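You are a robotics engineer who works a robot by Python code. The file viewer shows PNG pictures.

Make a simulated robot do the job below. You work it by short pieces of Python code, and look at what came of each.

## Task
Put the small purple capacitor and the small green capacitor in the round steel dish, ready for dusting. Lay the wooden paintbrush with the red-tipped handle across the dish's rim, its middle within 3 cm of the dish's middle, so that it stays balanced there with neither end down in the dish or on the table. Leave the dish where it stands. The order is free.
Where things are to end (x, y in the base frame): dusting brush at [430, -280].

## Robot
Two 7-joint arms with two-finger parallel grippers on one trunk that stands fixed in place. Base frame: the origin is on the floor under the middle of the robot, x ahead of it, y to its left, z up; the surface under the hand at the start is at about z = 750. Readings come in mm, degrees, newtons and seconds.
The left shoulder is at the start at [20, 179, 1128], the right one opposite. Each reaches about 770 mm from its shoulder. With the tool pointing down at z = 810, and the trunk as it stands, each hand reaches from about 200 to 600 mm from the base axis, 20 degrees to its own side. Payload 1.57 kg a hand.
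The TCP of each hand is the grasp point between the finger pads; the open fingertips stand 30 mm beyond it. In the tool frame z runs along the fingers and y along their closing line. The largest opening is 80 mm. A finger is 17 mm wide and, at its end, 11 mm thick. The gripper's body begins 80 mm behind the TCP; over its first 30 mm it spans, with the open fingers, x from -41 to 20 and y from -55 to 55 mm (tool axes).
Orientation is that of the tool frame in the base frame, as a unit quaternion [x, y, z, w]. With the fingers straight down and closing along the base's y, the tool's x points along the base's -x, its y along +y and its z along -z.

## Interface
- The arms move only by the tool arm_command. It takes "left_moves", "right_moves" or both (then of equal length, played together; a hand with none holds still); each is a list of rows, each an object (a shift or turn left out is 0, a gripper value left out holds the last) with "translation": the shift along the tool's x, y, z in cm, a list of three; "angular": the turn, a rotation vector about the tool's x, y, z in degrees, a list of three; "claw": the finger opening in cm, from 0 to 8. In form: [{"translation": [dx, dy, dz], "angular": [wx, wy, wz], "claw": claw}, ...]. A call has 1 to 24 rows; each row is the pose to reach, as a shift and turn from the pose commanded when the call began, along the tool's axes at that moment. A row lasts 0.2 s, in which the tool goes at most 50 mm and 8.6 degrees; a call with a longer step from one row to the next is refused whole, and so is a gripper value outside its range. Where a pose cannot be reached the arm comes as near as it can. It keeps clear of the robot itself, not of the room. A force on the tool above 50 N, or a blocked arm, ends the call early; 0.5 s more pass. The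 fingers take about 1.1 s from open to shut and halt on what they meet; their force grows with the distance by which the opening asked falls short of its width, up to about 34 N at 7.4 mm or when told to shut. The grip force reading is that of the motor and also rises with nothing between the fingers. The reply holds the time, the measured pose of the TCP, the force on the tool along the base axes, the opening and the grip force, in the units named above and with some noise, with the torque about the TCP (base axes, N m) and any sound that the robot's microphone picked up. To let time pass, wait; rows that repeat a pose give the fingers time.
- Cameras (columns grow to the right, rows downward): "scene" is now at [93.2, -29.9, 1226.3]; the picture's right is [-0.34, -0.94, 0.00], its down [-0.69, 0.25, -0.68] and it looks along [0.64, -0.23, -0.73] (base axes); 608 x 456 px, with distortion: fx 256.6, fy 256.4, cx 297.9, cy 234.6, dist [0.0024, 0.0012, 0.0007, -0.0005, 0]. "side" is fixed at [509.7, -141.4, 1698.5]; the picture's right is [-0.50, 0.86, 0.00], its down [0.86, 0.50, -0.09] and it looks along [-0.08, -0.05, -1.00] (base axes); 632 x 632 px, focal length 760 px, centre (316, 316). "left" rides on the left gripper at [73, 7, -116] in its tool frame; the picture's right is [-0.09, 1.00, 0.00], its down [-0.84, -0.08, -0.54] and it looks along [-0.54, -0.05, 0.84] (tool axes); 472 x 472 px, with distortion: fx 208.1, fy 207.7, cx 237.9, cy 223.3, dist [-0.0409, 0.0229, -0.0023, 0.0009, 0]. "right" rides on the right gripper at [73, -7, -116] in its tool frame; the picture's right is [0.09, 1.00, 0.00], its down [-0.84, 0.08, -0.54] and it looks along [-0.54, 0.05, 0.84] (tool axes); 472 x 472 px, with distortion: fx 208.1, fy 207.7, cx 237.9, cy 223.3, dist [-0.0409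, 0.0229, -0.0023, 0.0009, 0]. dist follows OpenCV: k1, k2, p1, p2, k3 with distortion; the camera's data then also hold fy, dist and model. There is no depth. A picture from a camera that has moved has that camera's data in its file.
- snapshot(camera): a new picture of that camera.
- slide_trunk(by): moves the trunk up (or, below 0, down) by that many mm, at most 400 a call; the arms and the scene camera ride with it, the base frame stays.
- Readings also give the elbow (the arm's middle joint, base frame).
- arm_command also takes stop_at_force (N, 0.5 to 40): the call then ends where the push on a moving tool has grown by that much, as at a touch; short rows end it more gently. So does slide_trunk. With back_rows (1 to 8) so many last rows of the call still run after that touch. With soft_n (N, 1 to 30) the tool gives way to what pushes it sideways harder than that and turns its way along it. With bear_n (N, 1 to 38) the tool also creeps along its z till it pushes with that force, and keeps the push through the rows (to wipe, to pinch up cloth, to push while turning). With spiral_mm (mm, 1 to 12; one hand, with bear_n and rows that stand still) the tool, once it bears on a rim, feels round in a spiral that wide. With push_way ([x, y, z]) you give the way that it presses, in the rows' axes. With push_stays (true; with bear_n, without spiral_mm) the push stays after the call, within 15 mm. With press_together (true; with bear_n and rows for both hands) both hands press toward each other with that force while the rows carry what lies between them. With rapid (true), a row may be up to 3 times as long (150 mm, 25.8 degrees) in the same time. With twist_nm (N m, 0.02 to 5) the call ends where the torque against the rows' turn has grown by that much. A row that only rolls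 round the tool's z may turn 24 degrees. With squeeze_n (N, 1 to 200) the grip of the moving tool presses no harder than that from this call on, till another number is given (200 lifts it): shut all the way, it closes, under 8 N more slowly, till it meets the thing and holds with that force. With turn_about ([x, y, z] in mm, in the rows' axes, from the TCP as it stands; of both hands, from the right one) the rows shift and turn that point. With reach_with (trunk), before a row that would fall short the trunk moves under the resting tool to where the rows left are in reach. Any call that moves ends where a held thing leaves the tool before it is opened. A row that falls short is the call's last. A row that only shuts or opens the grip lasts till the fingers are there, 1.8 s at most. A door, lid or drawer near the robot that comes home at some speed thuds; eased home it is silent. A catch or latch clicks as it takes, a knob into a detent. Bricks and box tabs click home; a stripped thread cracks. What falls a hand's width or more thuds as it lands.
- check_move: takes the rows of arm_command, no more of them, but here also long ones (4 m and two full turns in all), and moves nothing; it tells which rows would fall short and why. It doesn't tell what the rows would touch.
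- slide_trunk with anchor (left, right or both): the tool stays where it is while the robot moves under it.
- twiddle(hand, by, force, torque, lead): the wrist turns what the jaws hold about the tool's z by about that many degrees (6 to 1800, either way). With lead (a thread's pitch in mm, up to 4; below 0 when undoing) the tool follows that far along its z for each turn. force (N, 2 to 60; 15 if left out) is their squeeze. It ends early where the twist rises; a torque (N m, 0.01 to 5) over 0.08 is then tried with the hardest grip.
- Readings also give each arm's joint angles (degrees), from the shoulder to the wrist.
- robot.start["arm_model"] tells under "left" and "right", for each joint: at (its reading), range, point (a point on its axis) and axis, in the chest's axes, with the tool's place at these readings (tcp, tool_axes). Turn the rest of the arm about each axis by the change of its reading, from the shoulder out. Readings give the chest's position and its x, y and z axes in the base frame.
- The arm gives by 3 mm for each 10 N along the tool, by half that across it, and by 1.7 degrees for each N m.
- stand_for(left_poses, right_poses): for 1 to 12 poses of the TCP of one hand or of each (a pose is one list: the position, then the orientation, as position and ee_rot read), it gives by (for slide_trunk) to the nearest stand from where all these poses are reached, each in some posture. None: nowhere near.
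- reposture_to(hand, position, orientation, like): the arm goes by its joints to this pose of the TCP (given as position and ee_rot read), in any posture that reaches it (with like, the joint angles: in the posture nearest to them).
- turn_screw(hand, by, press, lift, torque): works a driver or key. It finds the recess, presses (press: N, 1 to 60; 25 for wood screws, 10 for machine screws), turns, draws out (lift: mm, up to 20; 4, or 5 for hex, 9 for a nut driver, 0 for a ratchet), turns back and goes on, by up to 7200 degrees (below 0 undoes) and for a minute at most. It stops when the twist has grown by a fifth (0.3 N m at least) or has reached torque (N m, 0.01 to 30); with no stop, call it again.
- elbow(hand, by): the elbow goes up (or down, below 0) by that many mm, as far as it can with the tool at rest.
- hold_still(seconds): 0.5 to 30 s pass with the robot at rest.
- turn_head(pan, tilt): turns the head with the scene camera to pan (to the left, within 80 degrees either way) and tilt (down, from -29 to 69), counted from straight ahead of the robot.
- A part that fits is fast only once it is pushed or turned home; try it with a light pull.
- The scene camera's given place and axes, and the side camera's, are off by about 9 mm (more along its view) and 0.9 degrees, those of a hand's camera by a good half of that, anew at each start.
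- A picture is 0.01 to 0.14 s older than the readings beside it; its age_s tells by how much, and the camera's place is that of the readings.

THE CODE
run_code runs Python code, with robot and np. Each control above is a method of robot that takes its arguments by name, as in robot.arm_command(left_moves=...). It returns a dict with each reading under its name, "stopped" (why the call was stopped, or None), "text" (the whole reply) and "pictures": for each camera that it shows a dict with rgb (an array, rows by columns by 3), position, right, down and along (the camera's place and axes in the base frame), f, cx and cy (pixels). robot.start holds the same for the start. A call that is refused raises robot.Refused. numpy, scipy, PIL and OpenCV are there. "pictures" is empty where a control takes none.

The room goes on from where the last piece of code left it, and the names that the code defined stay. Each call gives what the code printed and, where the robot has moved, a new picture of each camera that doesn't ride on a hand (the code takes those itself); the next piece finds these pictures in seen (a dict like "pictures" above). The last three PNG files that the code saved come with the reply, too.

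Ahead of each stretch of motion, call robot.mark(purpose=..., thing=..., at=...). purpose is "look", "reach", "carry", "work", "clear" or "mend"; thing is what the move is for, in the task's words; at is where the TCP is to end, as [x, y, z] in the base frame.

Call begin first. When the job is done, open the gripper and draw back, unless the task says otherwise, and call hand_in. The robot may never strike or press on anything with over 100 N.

Request:
begin()

```text
The code runs in /workdir/runs/start0.
time_s: 0.0
left_position: [398.4, 35.4, 992.9]
left_ee_rot: [0.0, 1.0, 0.0, 0.001]
left_force: [-0.4, -0.1, 0.1]
left_ft_torque: [-0.01, -0.04, 0.06]
left_grip_width: 79.9
left_grasp_force: 0.1
left_joint angles: [79.6, 21.0, -61.9, 97.5, 82.7, -115.2, 72.4]
left_elbow: [297.1, 262.5, 1089.8]
right_position: [326.5, -327.4, 1011.7]
right_ee_rot: [-0.001, 1.0, -0.001, 0.0]
right_force: [0.1, 0.8, 0.5]
right_ft_torque: [-0.03, 0.01, 0.02]
right_grip_width: 80.0
right_grasp_force: 0.1
right_joint angles: [65.2, 74.0, -41.5, 114.0, 93.9, -115.2, 37.9]
right_elbow: [118.6, -453.7, 1106.1]
trunk travel left (down, up): [-181.0, 389.0]
chest position: [-0.9, -0.6, 1128.7]
chest axes: [[1.0, 0.0004, 0.0], [-0.0004, 1.0, 0.0], [0.0, 0.0, 1.0]]
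head pan, tilt: [-19.8, 47.0]
at 0 s; pictures: scene, side
```

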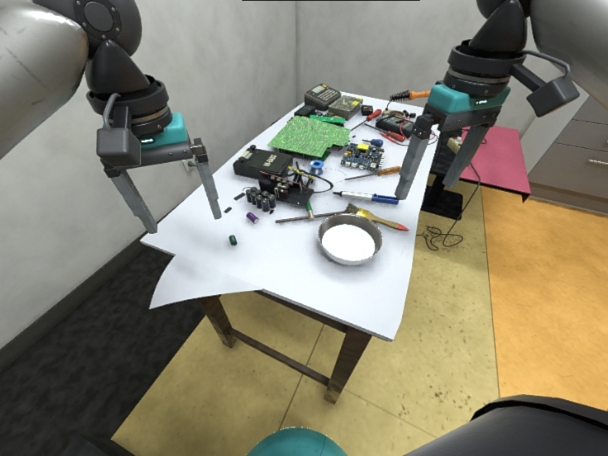

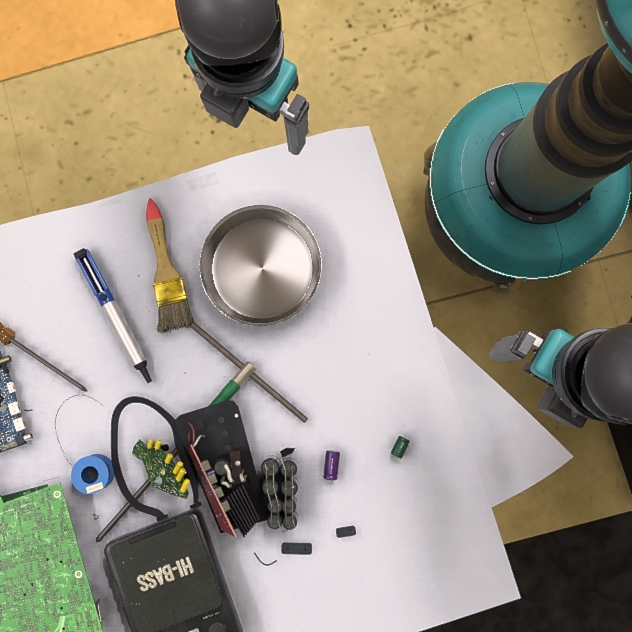

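```python
from PIL import Image
import cv2
print(robot.start.keys())
P=robot.start['pictures']
for k,v in P.items():
    print(k,{a:(b if a!='rgb' else b.shape) for a,b in v.items()})
print(robot.start['arm_model'])
def crop(p,box,s,name):
    im=Image.fromarray(p['rgb'].astype('uint8')).crop(box)
    im=im.resize((int(im.width*s),int(im.height*s)),Image.BICUBIC); im.save(name)
crop(P['side'],(120,180,340,400),4,'a.png')
crop(P['side'],(250,390,450,570),5,'b.png')
crop(P['scene'],(200,150,440,290),4,'c.png')
```

```text
dict_keys(['stopped', 'text', 'time_s', 'left_position', 'left_ee_rot', 'left_force', 'left_ft_torque', 'left_grip_width', 'left_grasp_force', 'left_joint angles', 'left_elbow', 'right_position', 'right_ee_rot', 'right_force', 'right_ft_torque', 'right_grip_width', 'right_grasp_force', 'right_joint angles', 'right_elbow', 'trunk travel left (down, up)', 'chest position', 'chest axes', 'head pan, tilt', 'pictures', 'arm_model'])
scene {'position': array([  93.2,  -29.9, 1226.3]), 'right': array([-0.3377, -0.9412,  0.    ]), 'down': array([-0.6886,  0.247 , -0.6818]), 'along': array([ 0.6417, -0.2303, -0.7315]), 'f': 256.6, 'cx': 297.9, 'cy': 234.6, 'fy': 256.4, 'dist': array([ 0.0024,  0.0012,  0.0007, -0.0005,  0.    ]), 'model': 'radial', 'age_s': 0.044, 'rgb': (456, 608, 3)}
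right {'position': array([ 255.5, -333.8, 1128.6]), 'right': array([-0.0948,  0.9955, -0.001 ]), 'down': array([0.8366, 0.0803, 0.542 ]), 'along': array([ 0.5396,  0.0505, -0.8404]), 'f': 208.1, 'cx': 237.9, 'cy': 223.3, 'fy': 207.7, 'dist': array([-0.0409,  0.0229, -0.0023,  0.0009,  0.    ]), 'model': 'radial', 'age_s': 0.041, 'rgb': (472, 472, 3)}
left {'position': array([ 326.1,   41.9, 1107.8]), 'right': array([9.080e-02, 9.958e-01, 3.000e-04]), 'down': array([ 0.8368, -0.0764,  0.5421]), 'along': array([ 0.54  , -0.049 , -0.8403]), 'f': 208.1, 'cx': 237.9, 'cy': 223.3, 'fy': 207.7, 'dist': array([-0.0409,  0.0229, -0.0023,  0.0009,  0.    ]), 'model': 'radial', 'age_s': 0.04, 'rgb': (472, 472, 3)}
side {'position': array([ 509.7, -141.4, 1698.5]), 'right': array([-0.5046,  0.8633,  0.    ]), 'down': array([ 0.8595,  0.5024, -0.0937]), 'along': array([-0.0809, -0.0473, -0.9956]), 'f': 759.5, 'cx': 316.0, 'cy': 316.0, 'age_s': 0.045, 'rgb': (632, 632, 3)}
{'left': {'at': [79.59, 21.03, -61.86, 97.47, 82.74, -115.17, 72.43], 'range': [[-66.0, 170.0], [-23.0, 147.0], [-147.0, 147.0], [2.0, 144.0], [-164.0, 164.0], [-115.0, 115.0], [-172.0, 172.0]], 'point': [[20.0, 113.2, 0.0], [20.0, 179.2, 0.0], [100.2, 210.6, -14.7], [298.6, 260.4, -37.6], [349.3, 193.2, -4.3], [399.3, 35.5, 73.5], [399.3, 35.5, 18.5]], 'axis': [[0.0, -1.0, 0.0], [0.1807, 0.0, 0.9835], [-0.9181, -0.3588, 0.1687], [0.0071, -0.4403, -0.8978], [-0.2737, 0.8627, -0.4252], [-0.9532, -0.3024, -0.0001], [0.0, 0.0, 1.0]], 'slides': [False, False, False, False, False, False, False], 'tcp': [399.4, 35.5, -136.5], 'tool_axes': [[-1.0, -0.0005, 0.0], [-0.0005, 1.0, 0.0], [0.0, 0.0, -1.0]]}, 'right': {'at': [65.24, 74.01, -41.49, 113.96, 93.88, -115.16, 37.86], 'range': [[-66.0, 170.0], [-23.0, 147.0], [-147.0,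 147.0], [2.0, 144.0], [-164.0, 164.0], [-115.0, 115.0], [-172.0, 172.0]], 'point': [[20.0, -113.2, 0.0], [20.0, -179.2, 0.0], [41.9, -263.2, -10.1], [118.1, -454.0, -21.9], [196.2, -428.8, 16.4], [326.6, -327.0, 94.0], [326.7, -327.1, 39.0]], 'axis': [[0.0, -1.0, 0.0], [-0.4189, 0.0, -0.908], [0.2501, -0.9613, -0.1154], [-0.3764, -0.2064, 0.9032], [0.7136, 0.5571, 0.4247], [0.6149, -0.7886, 0.0012], [0.0003, -0.0013, -1.0]], 'slides': [False, False, False, False, False, False, False], 'tcp': [326.7, -327.3, -116.0], 'tool_axes': [[-1.0, -0.0015, -0.0003], [-0.0015, 1.0, -0.0013], [0.0003, -0.0013, -1.0]]}}
at 0 s; pictures: a.png, b.png, c.png
```

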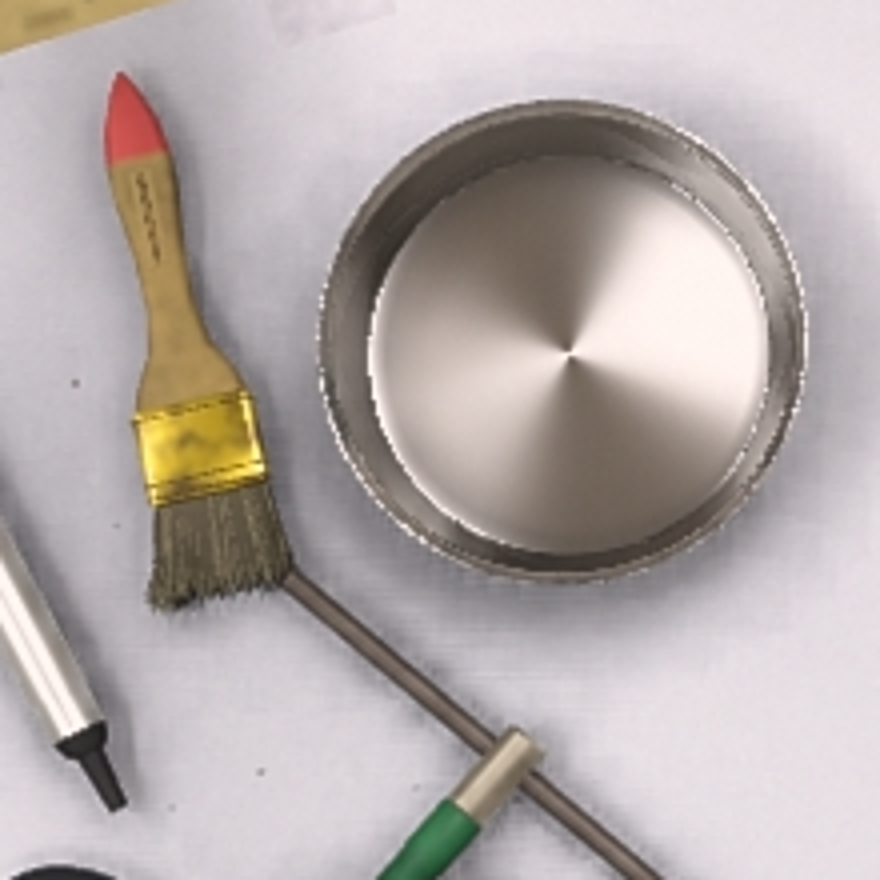

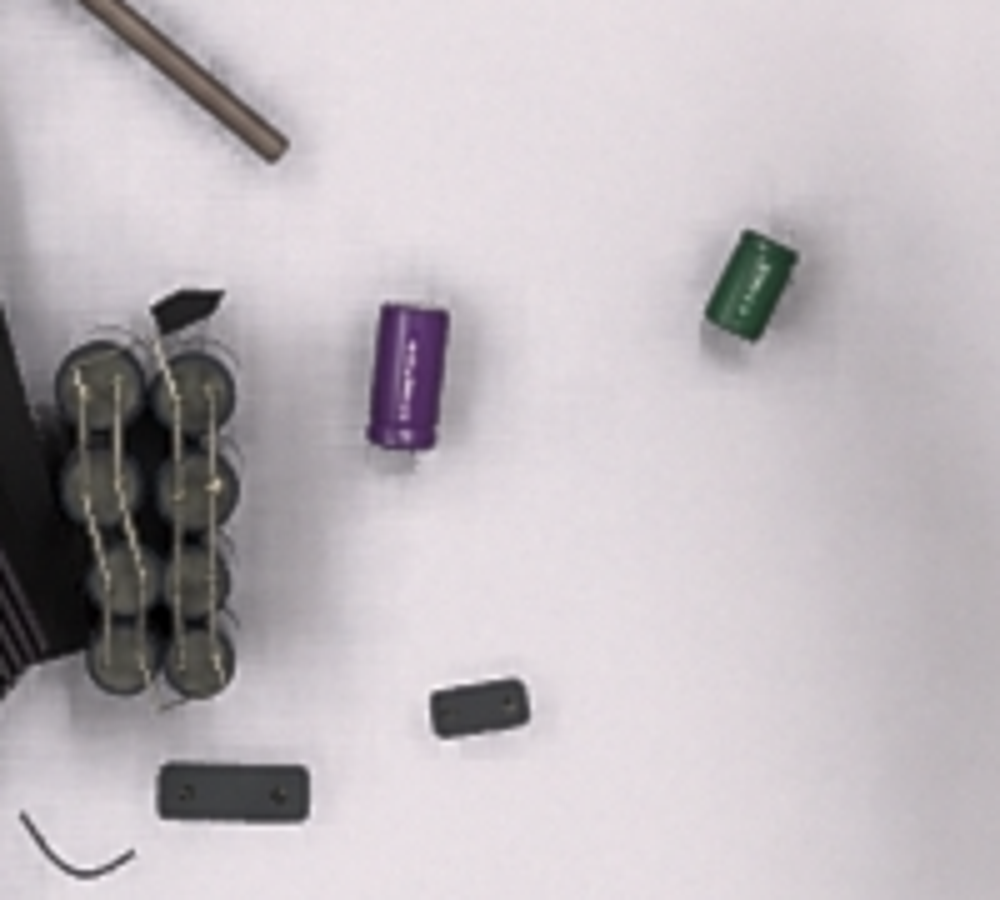

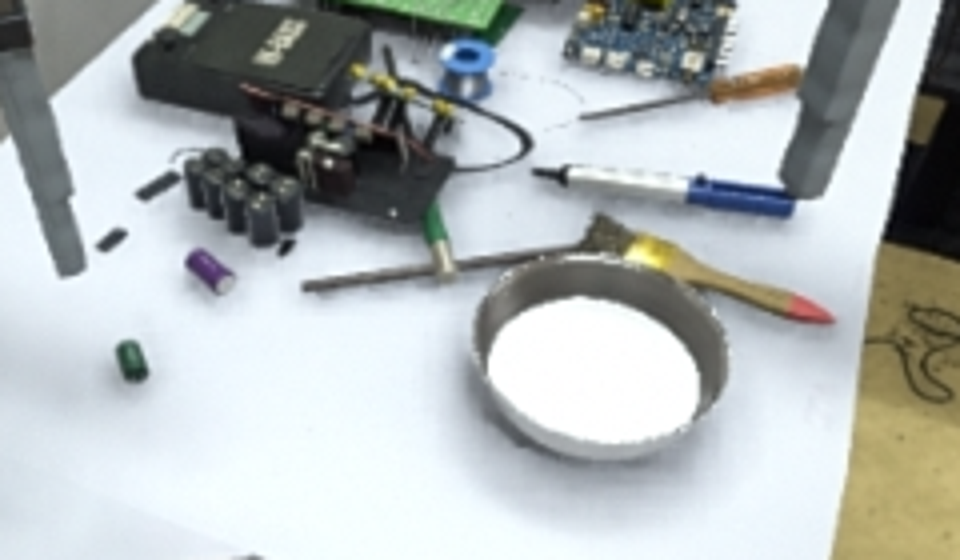

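```python
def ray(p,uv):
    f=p['f']; fy=p.get('fy',f)
    K=np.array([[f,0,p['cx']],[0,fy,p['cy']],[0,0,1.]])
    d=np.array(p.get('dist',np.zeros(5)),float)
    xy=cv2.undistortPoints(np.array([[uv]],float),K,d)[0,0]
    r=xy[0]*np.array(p['right'])+xy[1]*np.array(p['down'])+np.array(p['along'])
    return np.array(p['position'],float), r/np.linalg.norm(r)
def onz(p,uv,z):
    o,r=ray(p,uv); return o+r*(z-o[2])/r[2]
def proj(p,X):
    X=np.array(X,float)-p['position']
    c=np.array([X@p['right'],X@p['down'],X@p['along']])
    f=p['f']; fy=p.get('fy',f)
    K=np.array([[f,0,p['cx']],[0,fy,p['cy']],[0,0,1.]])
    return cv2.projectPoints(c[None],np.zeros(3),np.zeros(3),K,np.array(p.get('dist',np.zeros(5)),float))[0][0,0]
def tri(obs):
    A=np.zeros((3,3));b=np.zeros(3);R=[]
    for p,uv in obs:
        o,r=ray(p,uv);M=np.eye(3)-np.outer(r,r);A+=M;b+=M@o;R.append((o,M))
    X=np.linalg.solve(A,b)
    return X,[round(float(np.linalg.norm(M@(X-o))),1) for o,M in R]
np.set_printoptions(precision=1,suppress=True)
crop(P['left'],(0,0,472,472),2,'a.png')
crop(P['right'],(0,0,472,472),2,'b.png')
S=P['side'];C=P['scene']
for n,a,b in [('purple',(331.6,465.2),(252.2,217.5)),('green',(400.2,447),(232.7,239.8)),('dishbottom',(262.5,268.6),(348,242)),('tip',(150.3,197.7),(408.5,230)),('rodend',(306,420.5),(276,221.5))]:
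    print(n,tri([(S,a),(C,b)]),onz(S,a,757),onz(C,b,757))
```

```text
purple (array([579.7, -80.1, 780.3]), [1.3, 1.3]) [581.7 -77.2 757. ] [604.7 -84.1 757. ]
green (array([519.9, -20.3, 781. ]), [1.4, 1.4]) [520.3 -15.7 757. ] [542.5 -21.3 757. ]
dishbottom (array([ 418.8, -269.2,  786. ]), [0.8, 0.8]) [ 415.5 -274.1  757. ] [ 440.5 -284.2  757. ]
tip (array([ 412.4, -435.2,  773.9]), [2.3, 2.3]) [ 409.2 -442.7  757. ] [ 425.1 -447.9  757. ]
rodend (array([ 549.5, -133.4,  776.2]), [1.6, 1.6]) [ 550.8 -131.6  757. ] [ 568.6 -139.4  757. ]
at 0 s; pictures: a.png, b.png
```

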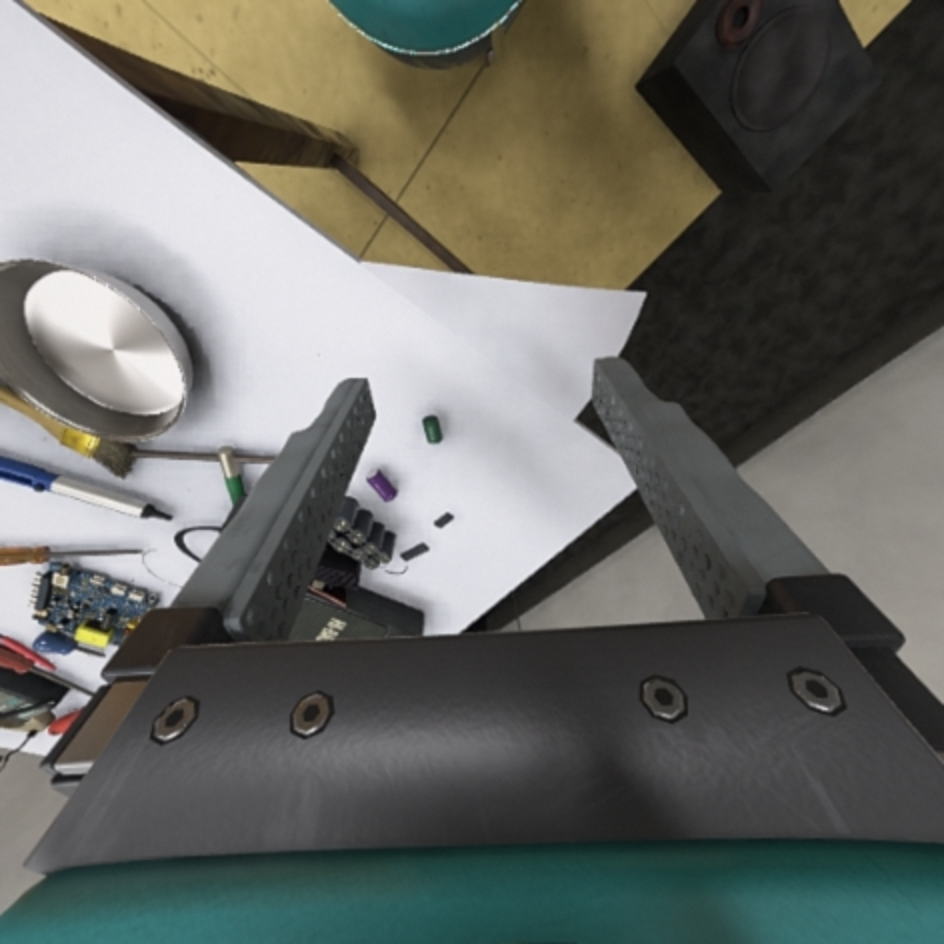

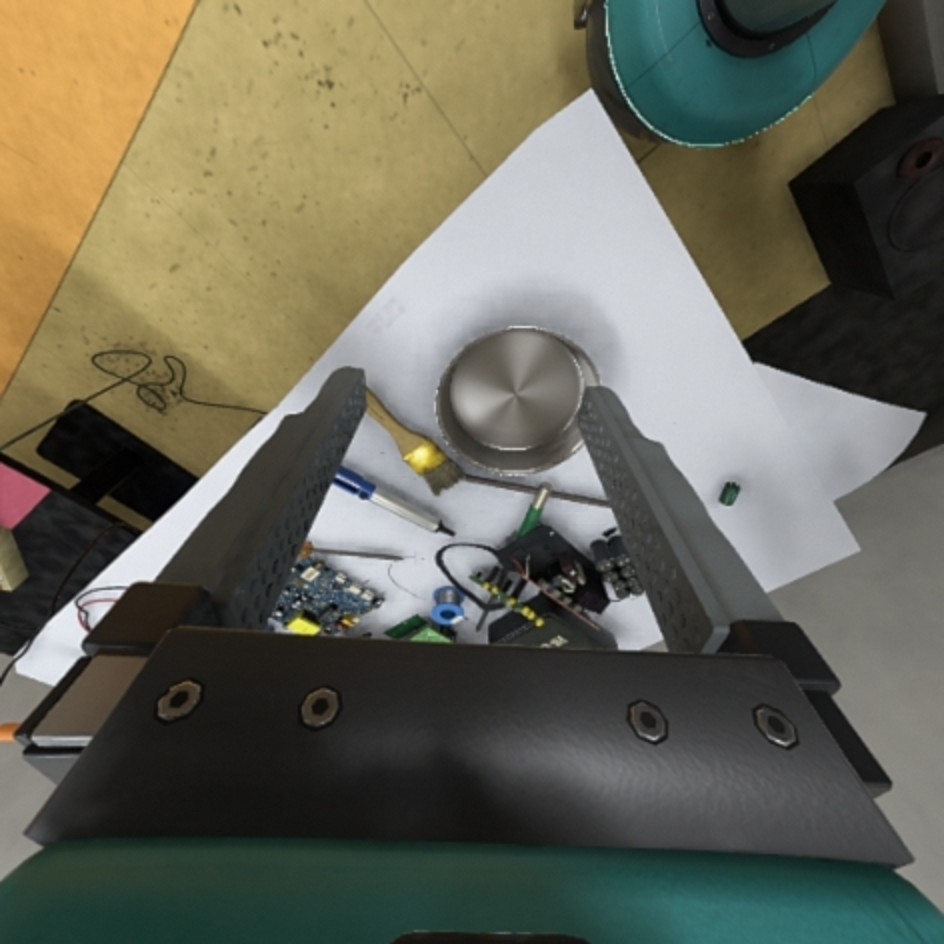

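```python
from PIL import ImageDraw
def tiles(lst,name,r=16,s=8,cols=4):
    rows=(len(lst)+cols-1)//cols; w=2*r*s
    out=Image.new('RGB',(cols*w,rows*w))
    for i,(p,uv,lab) in enumerate(lst):
        M=np.array([[s,0,w/2-s*uv[0]],[0,s,w/2-s*uv[1]]],float)
        a=cv2.warpAffine(p['rgb'].astype('uint8'),M,(w,w),flags=cv2.INTER_CUBIC)
        im=Image.fromarray(a);d=ImageDraw.Draw(im)
        d.line([(w/2-6,w/2),(w/2+6,w/2)],fill='red');d.line([(w/2,w/2-6),(w/2,w/2+6)],fill='red');d.text((3,3),lab,fill='red')
        out.paste(im,((i%cols)*w,(i//cols)*w))
    out.save(name)
F={'green':{'side':(399.8,446.6),'scene':(232.5,239.6),'left':(215.8,214.4),'right':(364.3,246.3)},
'purple':{'side':(331.2,464.8),'scene':(252,217.3),'left':(190.7,242.3)},
'dish':{'side':(262.2,268.3),'left':(55.7,174.2),'right':(258.4,197)},
'chipS':{'side':(345.5,531.2),'scene':(227.5,209.4),'left':(221.7,259.7)},
'chipL':{'side':(296.3,548.1),'scene':(239,196),'left':(207,275.5)},
'pumptip':{'side':(149.2,381.2),'scene':(333,193),'left':(85.3,258.4),'right':(226.7,266)},
'spool':{'side':(89.5,474),'scene':(316.3,163),'right':(224,306.5)},
'gtip':{'side':(250.5,365),'scene':(311.3,217.5),'left':(113,225),'right':(273,243)},
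'tip':{'side':(150,197.3),'scene':(408.5,229.6)},
'corner1':{'side':(369.5,126),'scene':(393,340.5),'right':(295.2,44.2)},
'corner2':{'side':(572.3,456.5),'scene':(149.5,308),'left':(323,146),'right':(462.3,205.7)},
'corner3':{'side':(520.5,598),'scene':(140,240),'left':(287.5,209.5),'right':(430,275)},
}
L=[(P[c],uv,n+' '+c) for n,o in F.items() for c,uv in o.items()]
tiles(L[:20],'a.png',r=14,s=8,cols=5);tiles(L[20:],'b.png',r=14,s=8,cols=5)
```

```text
at 0 s; pictures: a.png, b.png
```

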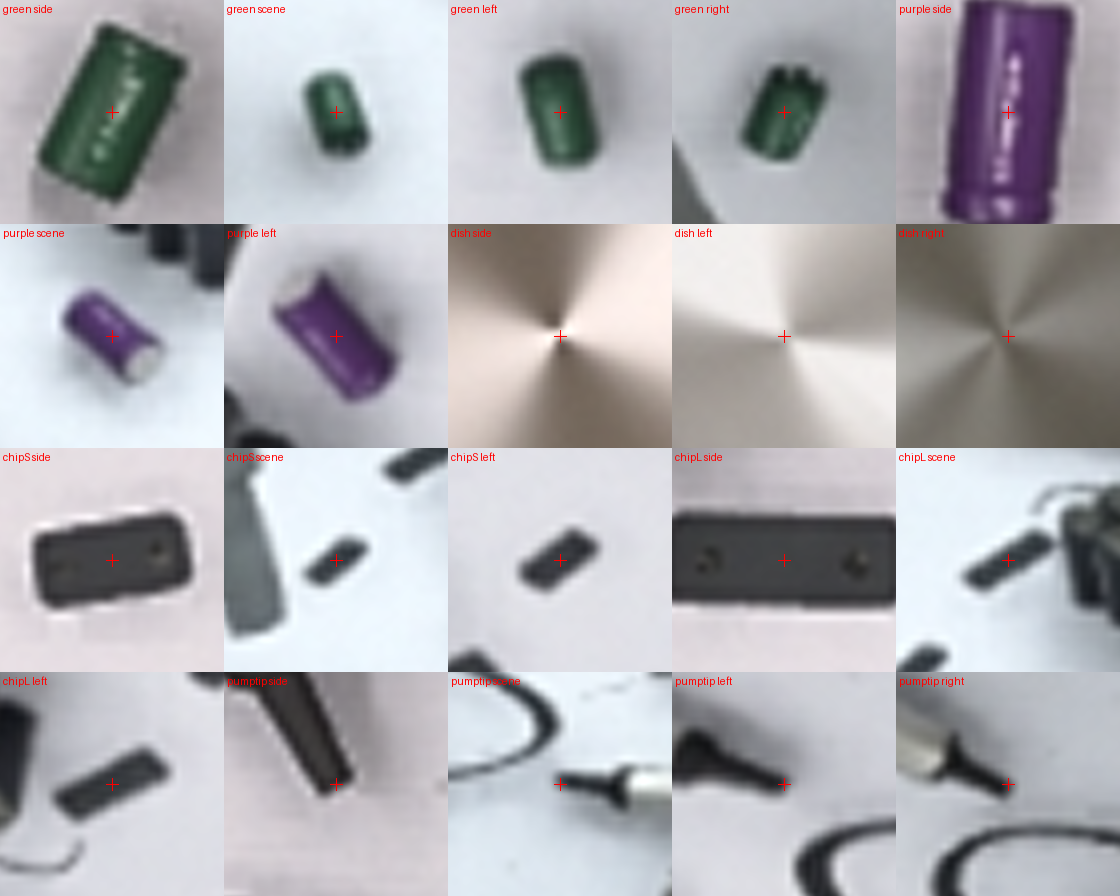

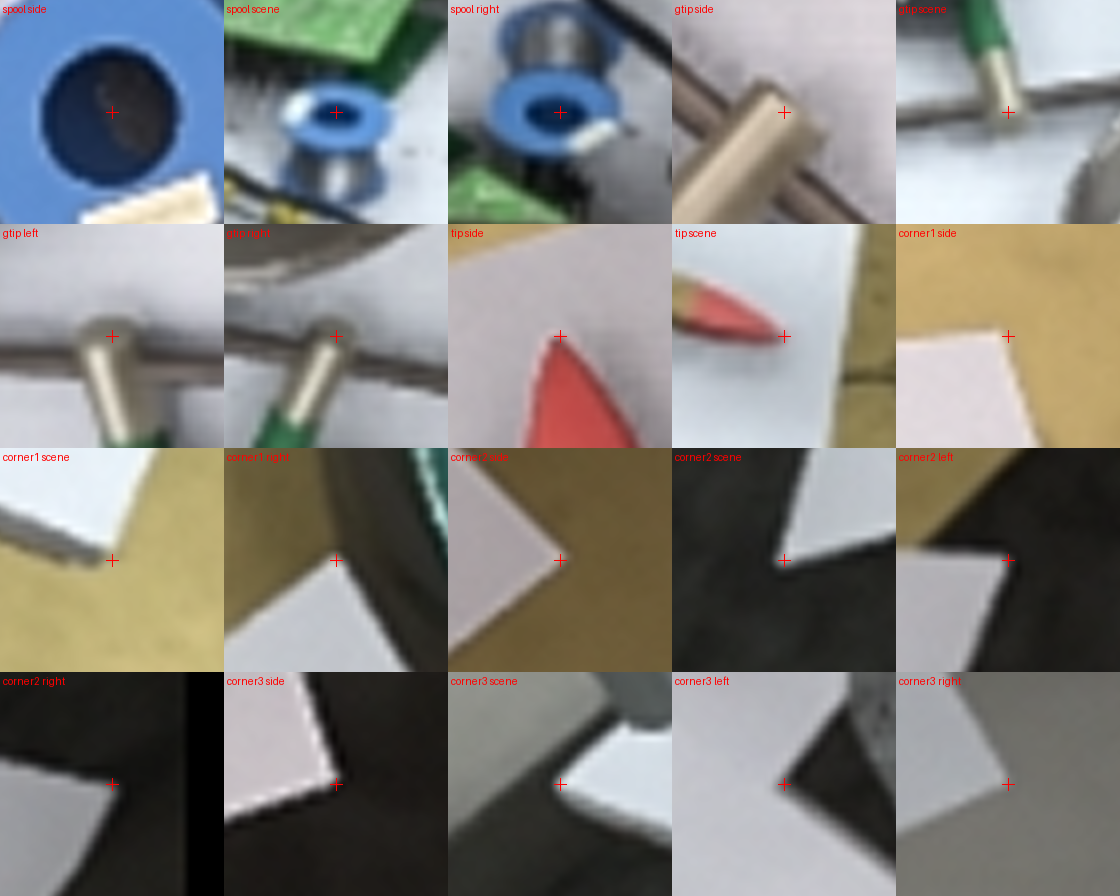

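```python
from scipy.optimize import least_squares
from scipy.spatial.transform import Rotation as Rot
def adj(n,c,dx,dy): u=F[n][c];F[n][c]=(u[0]+dx/8,u[1]+dy/8)
adj('green','scene',0,1);adj('green','left',0,-1);adj('green','right',0,1);adj('purple','side',-3,3);adj('purple','scene',0,2);adj('purple','left',-1,-2)
adj('dish','side',-1,2);adj('dish','left',3,1);adj('dish','right',-4,0);adj('chipL','side',3,0);adj('chipS','scene',0,1)
adj('pumptip','side',0,3);adj('pumptip','scene',0,-3);adj('pumptip','left',2,1);adj('pumptip','right',0,5)
adj('spool','side',-2,4);adj('spool','scene',0,1);adj('spool','right',-5,0)
adj('tip','side',-3,0);adj('tip','scene',-2,0);adj('corner1','side',-6,-6);adj('corner1','scene',0,-6);adj('corner1','right',2,-3)
adj('corner2','side',5,0);adj('corner2','scene',-7,8);adj('corner2','left',2,-5);adj('corner2','right',8,0);adj('corner3','scene',-4,1);adj('corner3','left',-7,0)
F['corner3'].pop('left'); F.pop('gtip')
crop(P['left'],(140,165,220,245),10,'a.png')
crop(P['left'],(270,165,350,245),10,'b.png')
OBS=[(n,c,P[c],uv) for n,o in F.items() for c,uv in o.items()]
CAMS=['side','scene','left','right']
def corr(p,x):
    q=dict(p);B=np.array([p['right'],p['down'],p['along']]).T
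    q['position']=p['position']+B@x[:3]
    B2=B@Rot.from_rotvec(np.radians(x[3:])).as_matrix()
    q['right'],q['down'],q['along']=B2.T
    return q
SIG={'side':[4,4,7,.5,.5,.5],'scene':[4,4,7,.5,.5,.5],'left':[2.3,2.3,4,.3,.3,.3],'right':[2.3,2.3,4,.3,.3,.3]}
def BA(OBS,pri=[],known=[]):
    names=sorted({o[0] for o in OBS})
    X0=[tri([(o[2],o[3]) for o in OBS if o[0]==n])[0] for n in names]
    def res(v):
        cx={c:v[6*i:6*i+6] for i,c in enumerate(CAMS)};X=dict(zip(names,v[24:].reshape(-1,3)))
        r=[(proj(corr(p,cx[c]),X[n])-uv)/0.4 for n,c,p,uv in OBS]
        r+=[(proj(corr(p,cx[c]),Xk)-uv)/s for Xk,c,p,uv,s in known]
        r+=[cx[c]/SIG[c] for c in CAMS]
        r+=[np.atleast_1d(f(X)) for f in pri]
        return np.concatenate(r)
    s=least_squares(res,np.r_[np.zeros(24),np.ravel(X0)])
    cov=np.linalg.inv(s.jac.T@s.jac);sd=np.sqrt(np.diag(cov))
    cx={c:s.x[6*i:6*i+6] for i,c in enumerate(CAMS)};X=dict(zip(names,s.x[24:].reshape(-1,3)))
    print('cost',s.cost,'n',len(s.fun)-len(s.x))
    for c in CAMS: print(c,cx[c])
    for i,n in enumerate(names): print(n,X[n],sd[24+3*i:27+3*i])
    for i,o in enumerate(OBS):
        e=s.fun[2*i:2*i+2]*.4
        if np.linalg.norm(e)>0.9: print(' res',o[0],o[1],e)
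    for i,o in enumerate(known): print(' known',o[1],s.fun[2*len(OBS)+2*i:2*len(OBS)+2*i+2]*o[4])
    return cx,X
CX,X=BA(OBS)
```

```text
cost 13.959916180165452 n 37
side [-2.3 -1.9 -7.8 -0.3 -0.3 -0.3]
scene [  3.7  -0.2 -10.9  -0.6  -0.1  -0.5]
left [-1.2  1.1  6.5 -0.1  0.1 -0.3]
right [ 3.3 -0.7  0.8  0.1 -0.3  0.3]
chipL [696.8 -65.5 755.8] [3.9 2.4 4.3]
chipS [648.9 -24.3 755.5] [3.6 2.4 4.2]
corner1 [ 192.8 -257.2  754. ] [2.4 2.2 4.2]
corner2 [424.8 181.9 725.2] [2.8 3.2 4.6]
corner3 [609.4 199.3 753.8] [3.6 3.4 4.5]
dish [ 423.  -278.1  767. ] [2.5 2.3 3.8]
green [526.2 -19.1 762.5] [2.9 2.3 4. ]
pumptip [ 615.1 -326.6  762.9] [3.4 2.7 4.1]
purple [588.7 -80.8 762. ] [3.2 2.2 4. ]
spool [ 744.  -326.2  783.5] [4.2 2.8 4.2]
tip [ 416.9 -448.7  760.3] [2.7 3.1 4.4]
at 0 s; pictures: a.png, b.png
```

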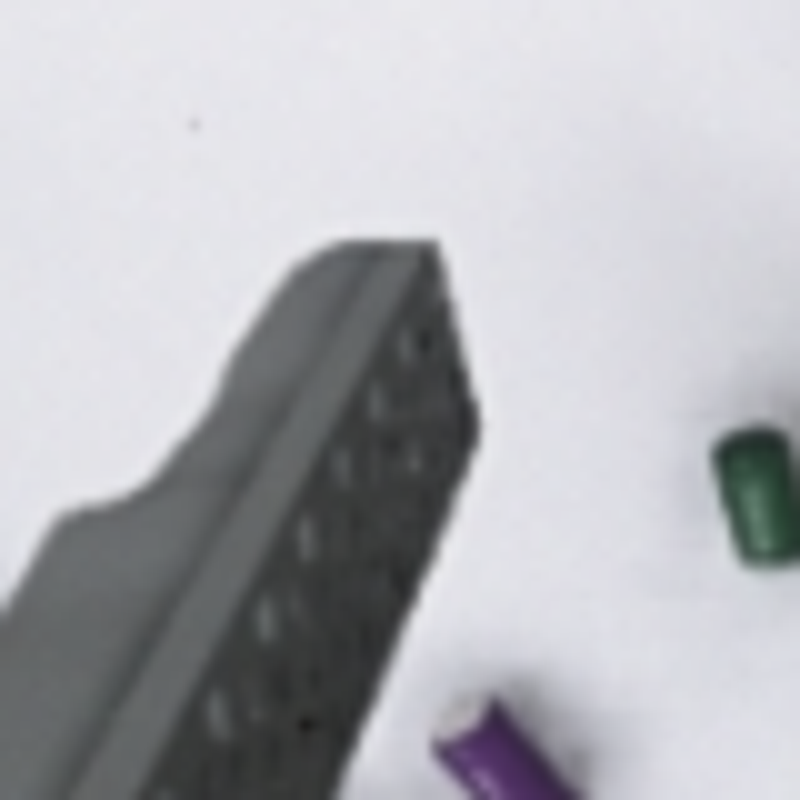

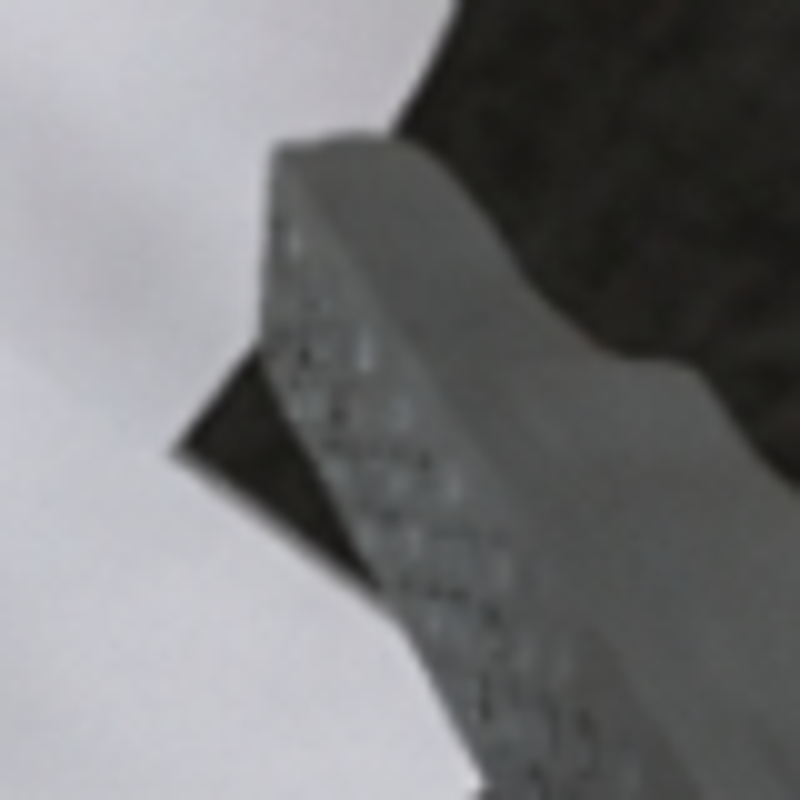

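```python
st=robot.start
def T(r,h): return np.array(r[h+'_position'],float),Rot.from_quat(r[h+'_ee_rot'])
for h in ['left','right']:
    p0,R0=T(st,h)
    print(h,'cam in tool',R0.inv().apply(P[h]['position']-p0))
    for t in [(8.5,-40,30),(-8.5,-40,30),(8.5,40,30),(-8.5,40,30)]:
        W=p0+R0.apply(t)
        print(t,proj(P[h],W),proj(corr(P[h],CX[h]),W),'scene',proj(corr(C,CX['scene']),W),'side',proj(corr(S,CX['side']),W))
L=[]
for h in ['left','right']:
    p0,R0=T(st,h)
    for c in [h,'scene','side']:
        for t in [(8.5,-40,30),(-8.5,-40,30),(8.5,40,30),(-8.5,40,30)]:
            L.append((P[c],proj(corr(P[c],CX[c]),p0+R0.apply(t)),h+' '+c+str(t)))
tiles(L[:12],'a.png',r=16,s=8);tiles(L[12:],'b.png',r=16,s=8)
```

```text
left cam in tool [  72.1    6.5 -115. ]
(8.5, -40, 30) [184.9 195.1] [183.9 191.7] scene [214.  219.1] side [504.2 350.2]
(-8.5, -40, 30) [189.6 214.2] [188.8 211.8] scene [212.7 211.8] side [495.7 365.2]
(8.5, 40, 30) [290.4 186.2] [294.2 182.9] scene [157.4 231.7] side [576. 392.]
(-8.5, 40, 30) [289.5 206.3] [292.8 204. ] scene [157.6 223.8] side [567.5 407.2]
right cam in tool [  71.    -6.5 -116.9]
(8.5, -40, 30) [185.5 183.4] [181.7 184.8] scene [447.5 188.7] side [222.6  98.7]
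(-8.5, -40, 30) [186.4 203.5] [183.  204.9] scene [440.3 182.7] side [213.7 113.2]
(8.5, 40, 30) [290.4 192.4] [287.3 193.2] scene [405.1 199.3] side [292.6 138.9]
(-8.5, 40, 30) [285.7 211.6] [282.8 212.5] scene [398.6 192.7] side [283.8 153.6]
at 0 s; pictures: a.png, b.png
```

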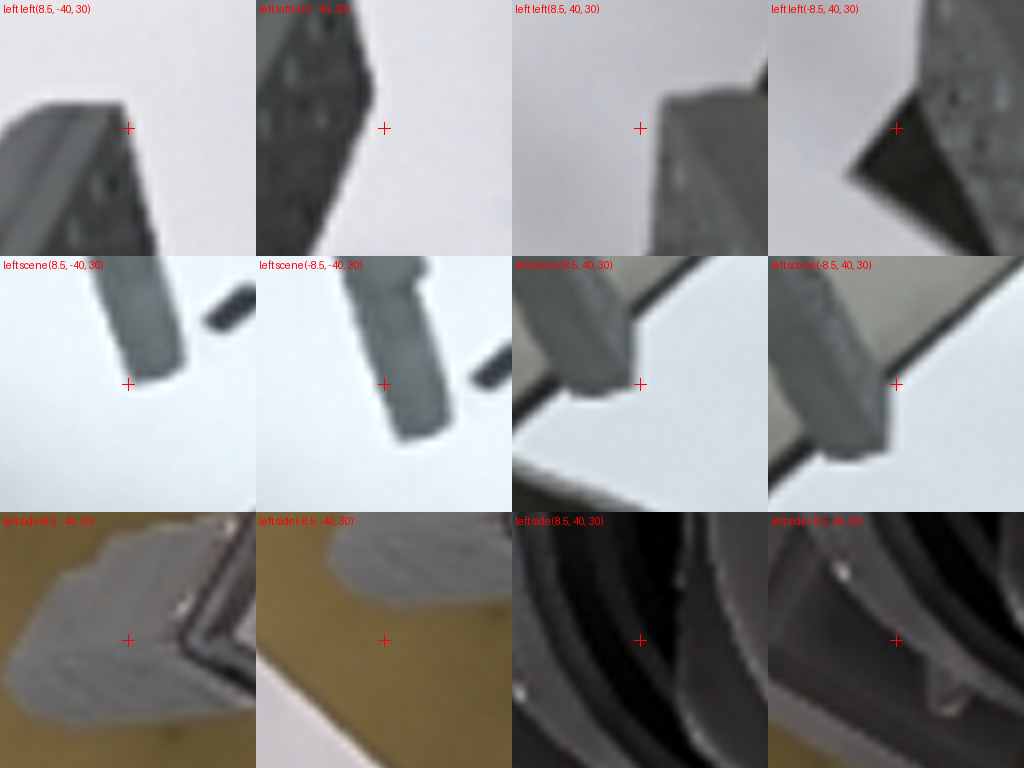

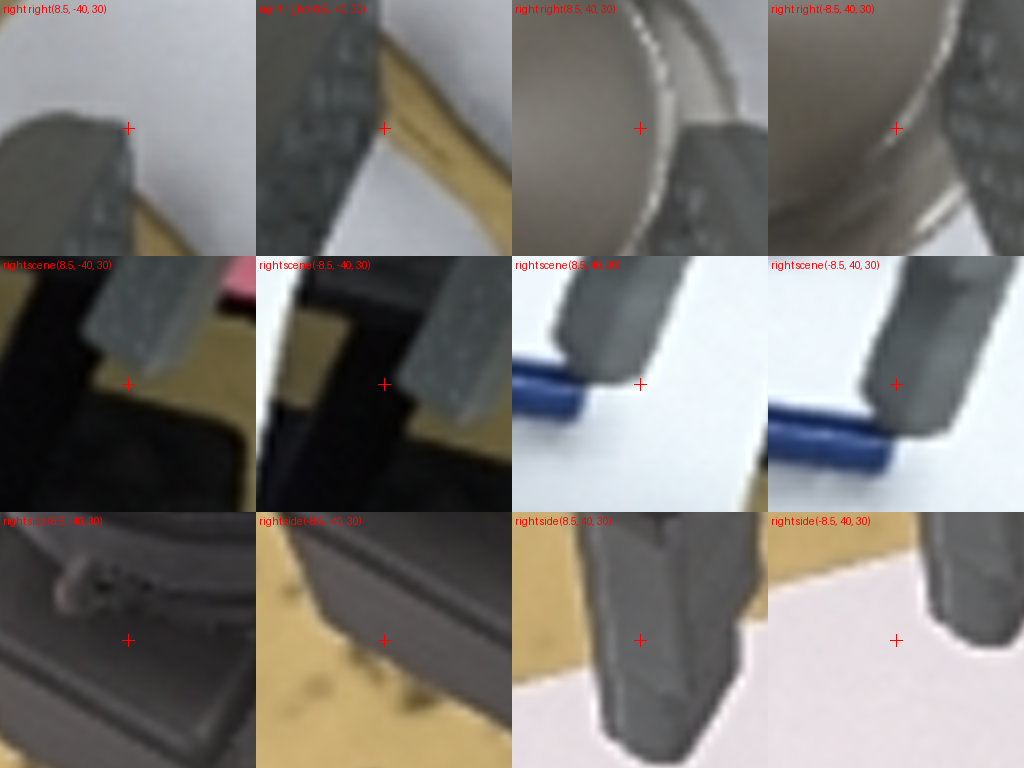

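```python
Sc=corr(S,CX['side']);Cc=corr(C,CX['scene']);Lc=corr(P['left'],CX['left']);Rc=corr(P['right'],CX['right'])
def A(u,v): return (120+(u+.5)/4-.5,180+(v+.5)/4-.5)
def B(u,v): return (250+(u+.5)/5-.5,390+(v+.5)/5-.5)
for n,a,b,c,d in [('purple',B(416,306),B(402,449),B(374,375),B(443,381)),('green',B(772,240),B(730,331),B(725,272),B(779,298))]:
    a,b,c,d=[onz(Sc,q,762) for q in (a,b,c,d)]
    print(n,(a+b)/2,'len',np.linalg.norm(a-b),'ang',np.degrees(np.arctan2(*(b-a)[1::-1])),'dia',np.linalg.norm(c-d))
for n,q in [('tip',A(121,71)),('bristleL',A(152,608)),('bristleR',A(290,580)),('bristleM',A(222,597)),('ferrTL',A(135,412)),('ferrTR',A(248,390)),('ferrBL',A(152,505)),('ferrBR',A(268,480)),('neckL',A(146,300)),('neckR',A(193,292)),('wideL',A(107,160)),('wideR',A(169,150))]:
    print(n,onz(Sc,q,761))
rim=[A(563,99),A(318,340),A(807,340),A(563,583),A(390,168),A(736,168),A(390,512),A(736,512)]
def circ(pts):
    pts=np.array(pts);M=np.c_[2*pts[:,:2],np.ones(len(pts))];s=np.linalg.lstsq(M,(pts[:,:2]**2).sum(1),rcond=None)[0]
    return s[:2],np.sqrt(s[2]+s[0]**2+s[1]**2)
def over(p,box,s,curves,name=None):
    M=np.array([[s,0,-s*box[0]],[0,s,-s*box[1]]],float)
    a=cv2.warpAffine(p['rgb'].astype('uint8'),M,(int((box[2]-box[0])*s),int((box[3]-box[1])*s)),flags=cv2.INTER_CUBIC)
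    im=Image.fromarray(a);d=ImageDraw.Draw(im)
    for col,pts in curves:
        for q in pts:
            u=(proj(p,q)-box[:2])*s; d.ellipse([u[0]-1.5,u[1]-1.5,u[0]+1.5,u[1]+1.5],fill=col)
    if name: im.save(name)
    return im
def ring(c,r,z,n=60): return [(c[0]+r*np.cos(t),c[1]+r*np.sin(t),z) for t in np.linspace(0,2*np.pi,n,endpoint=False)]
cv=[]
for z,col in [(790,'red'),(800,'lime'),(810,'blue')]:
    c,r=circ([onz(Sc,q,z) for q in rim]);print(z,c,r);cv.append((col,ring(c,r,z)))
over(Cc,(305,200,395,280),10,cv,'a.png');over(Lc,(0,120,110,230),8,cv,'b.png');over(Rc,(180,150,310,260),8,cv,'c.png')
```

```text
purple [588.2 -80.3 762. ] len 34.80244935137489 ang 24.817527448531123 dia 16.988789272112424
green [526.2 -19.2 762. ] len 24.502706339704837 ang 5.120744323940663 dia 14.63860637699634
tip [ 416.8 -448.3  761. ]
bristleL [ 557.1 -350.3  761. ]
bristleR [ 527.7 -317.8  761. ]
bristleM [ 543.  -333.3  761. ]
ferrTL [ 507.3 -387.3  761. ]
ferrTR [ 483.3 -360.3  761. ]
ferrBL [ 529.6 -367.3  761. ]
ferrBR [ 504.4 -340.1  761. ]
neckL [ 475.3 -402.9  761. ]
neckR [ 465.6 -391.5  761. ]
wideL [ 443.4 -437.1  761. ]
wideR [ 430.7 -421.9  761. ]
790 [ 421.9 -279.3] 74.62225922252969
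800 [ 422.9 -277.8] 73.80800965442431
810 [ 423.8 -276.3] 72.99376008631809
at 0 s; pictures: a.png, b.png, c.png
```

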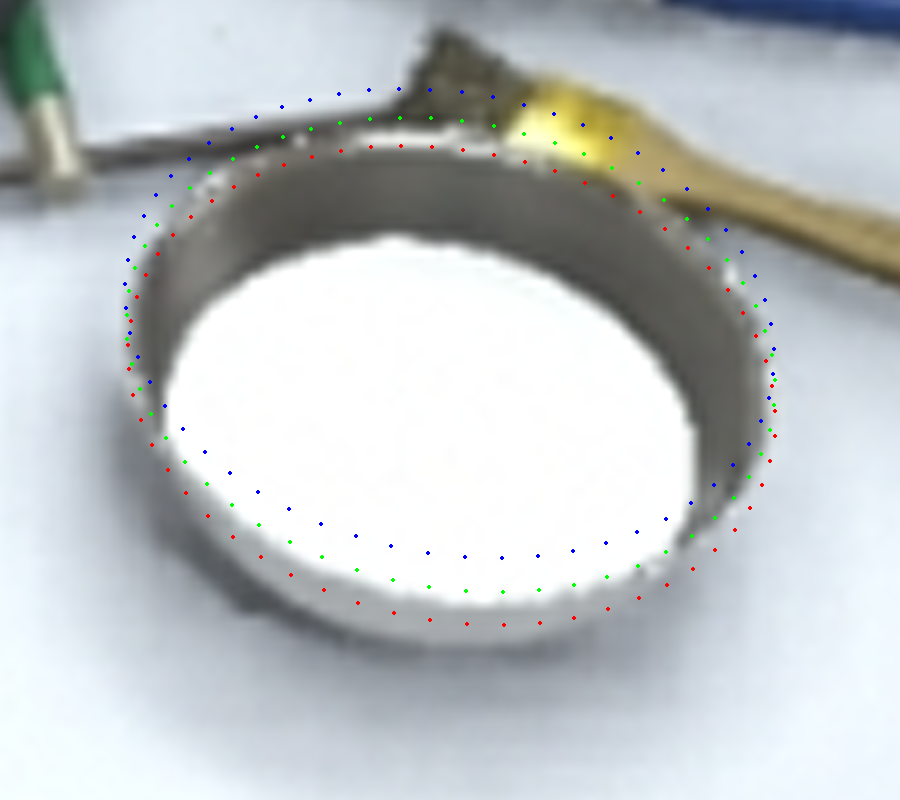

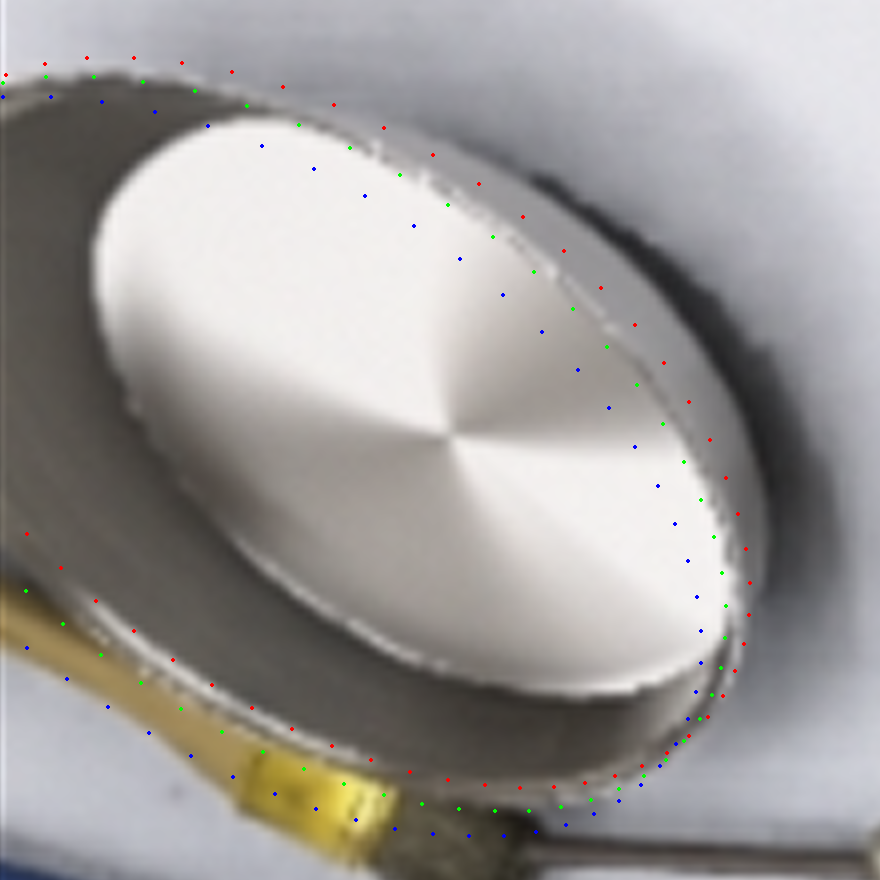

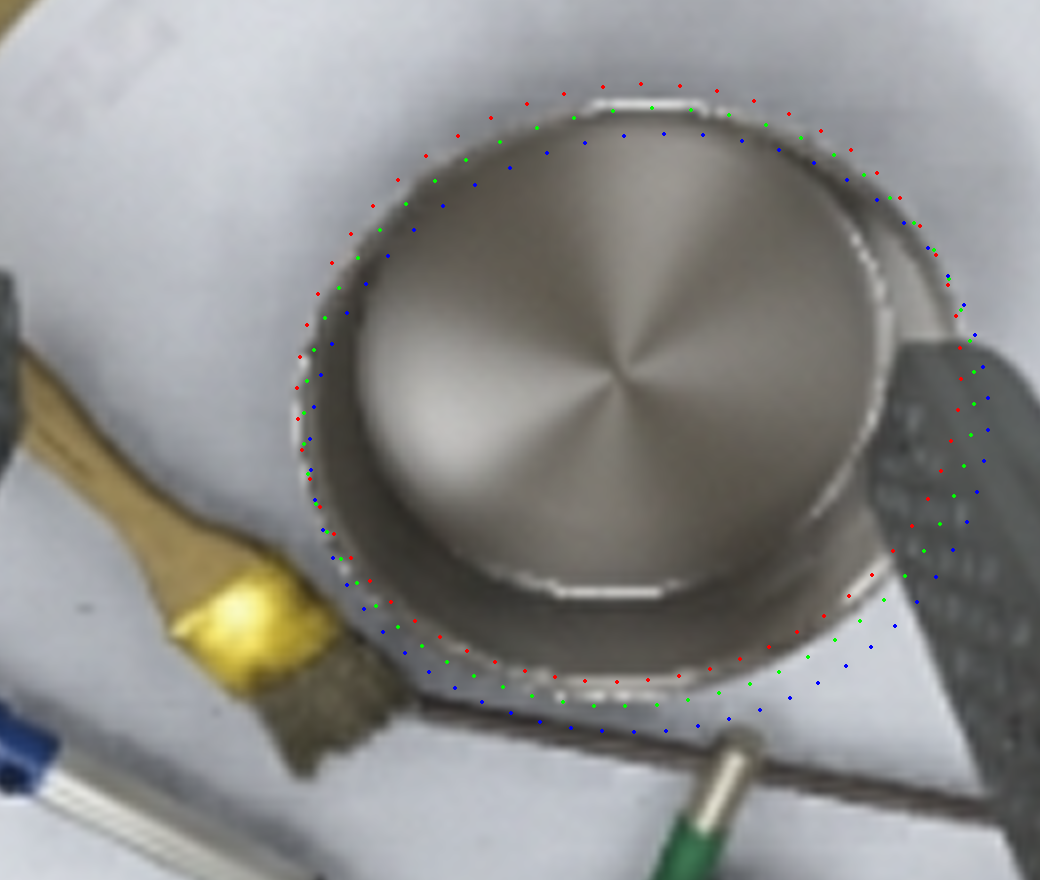

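```python
RD=Rot.from_quat([0,1,0,0])
def ori(yaw,lean=0,side=0): return Rot.from_euler('z',yaw,degrees=True)*Rot.from_euler('y',-lean,degrees=True)*Rot.from_euler('x',side,degrees=True)*RD
def tcp(tip,R,d=30): return np.array(tip,float)-R.apply([0,0,d])
CMD={'right':(np.array([326.5,-327.4,1011.9]),RD),'left':(np.array([398.8,35.4,992.4]),RD)}
def row(h,p,R,claw=None):
    p0,R0=CMD[h]
    r={'translation':(R0.inv().apply(np.array(p,float)-p0)/10).tolist(),'angular':np.degrees((R0.inv()*R).as_rotvec()).tolist()}
    if claw is not None: r['claw']=float(claw)/10
    return r
for n,tip,yaw,leans in [('green',(526,-19,755),5,(0,8,15)),('purple',(588,-80,755),25,(5,12,20)),('dish',(423,-278,769),15,(0,15)),('brush',(472,-396,755),42,(0,))]:
    for l in leans:
        R=ori(yaw,l);p=tcp(tip,R)
        r=robot.check_move(right_moves=[row('right',p+[0,0,80],R),row('right',p,R)])
        print(n,l,r['text'])
r=robot.snapshot(camera='right');print(r['text'],r['pictures']['right']['position'])
```

```text
green 0 every row is in reach
green 8 every row is in reach
green 15 every row is in reach
purple 5 right hand would fall short: row 2 (row 2: the arm is stretched; short by 40.0 mm and 0.0 degrees; the last pose is in reach with the trunk moved by -50.0 mm; with reach_with the robot looks for a place from which the rows are in reach)
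purple 12 every row is in reach
purple 20 every row is in reach
dish 0 every row is in reach
dish 15 every row is in reach
brush 0 every row is in reach
taken [ 255.5 -333.8 1128.6]
at 0 s; pictures: scene, side
```

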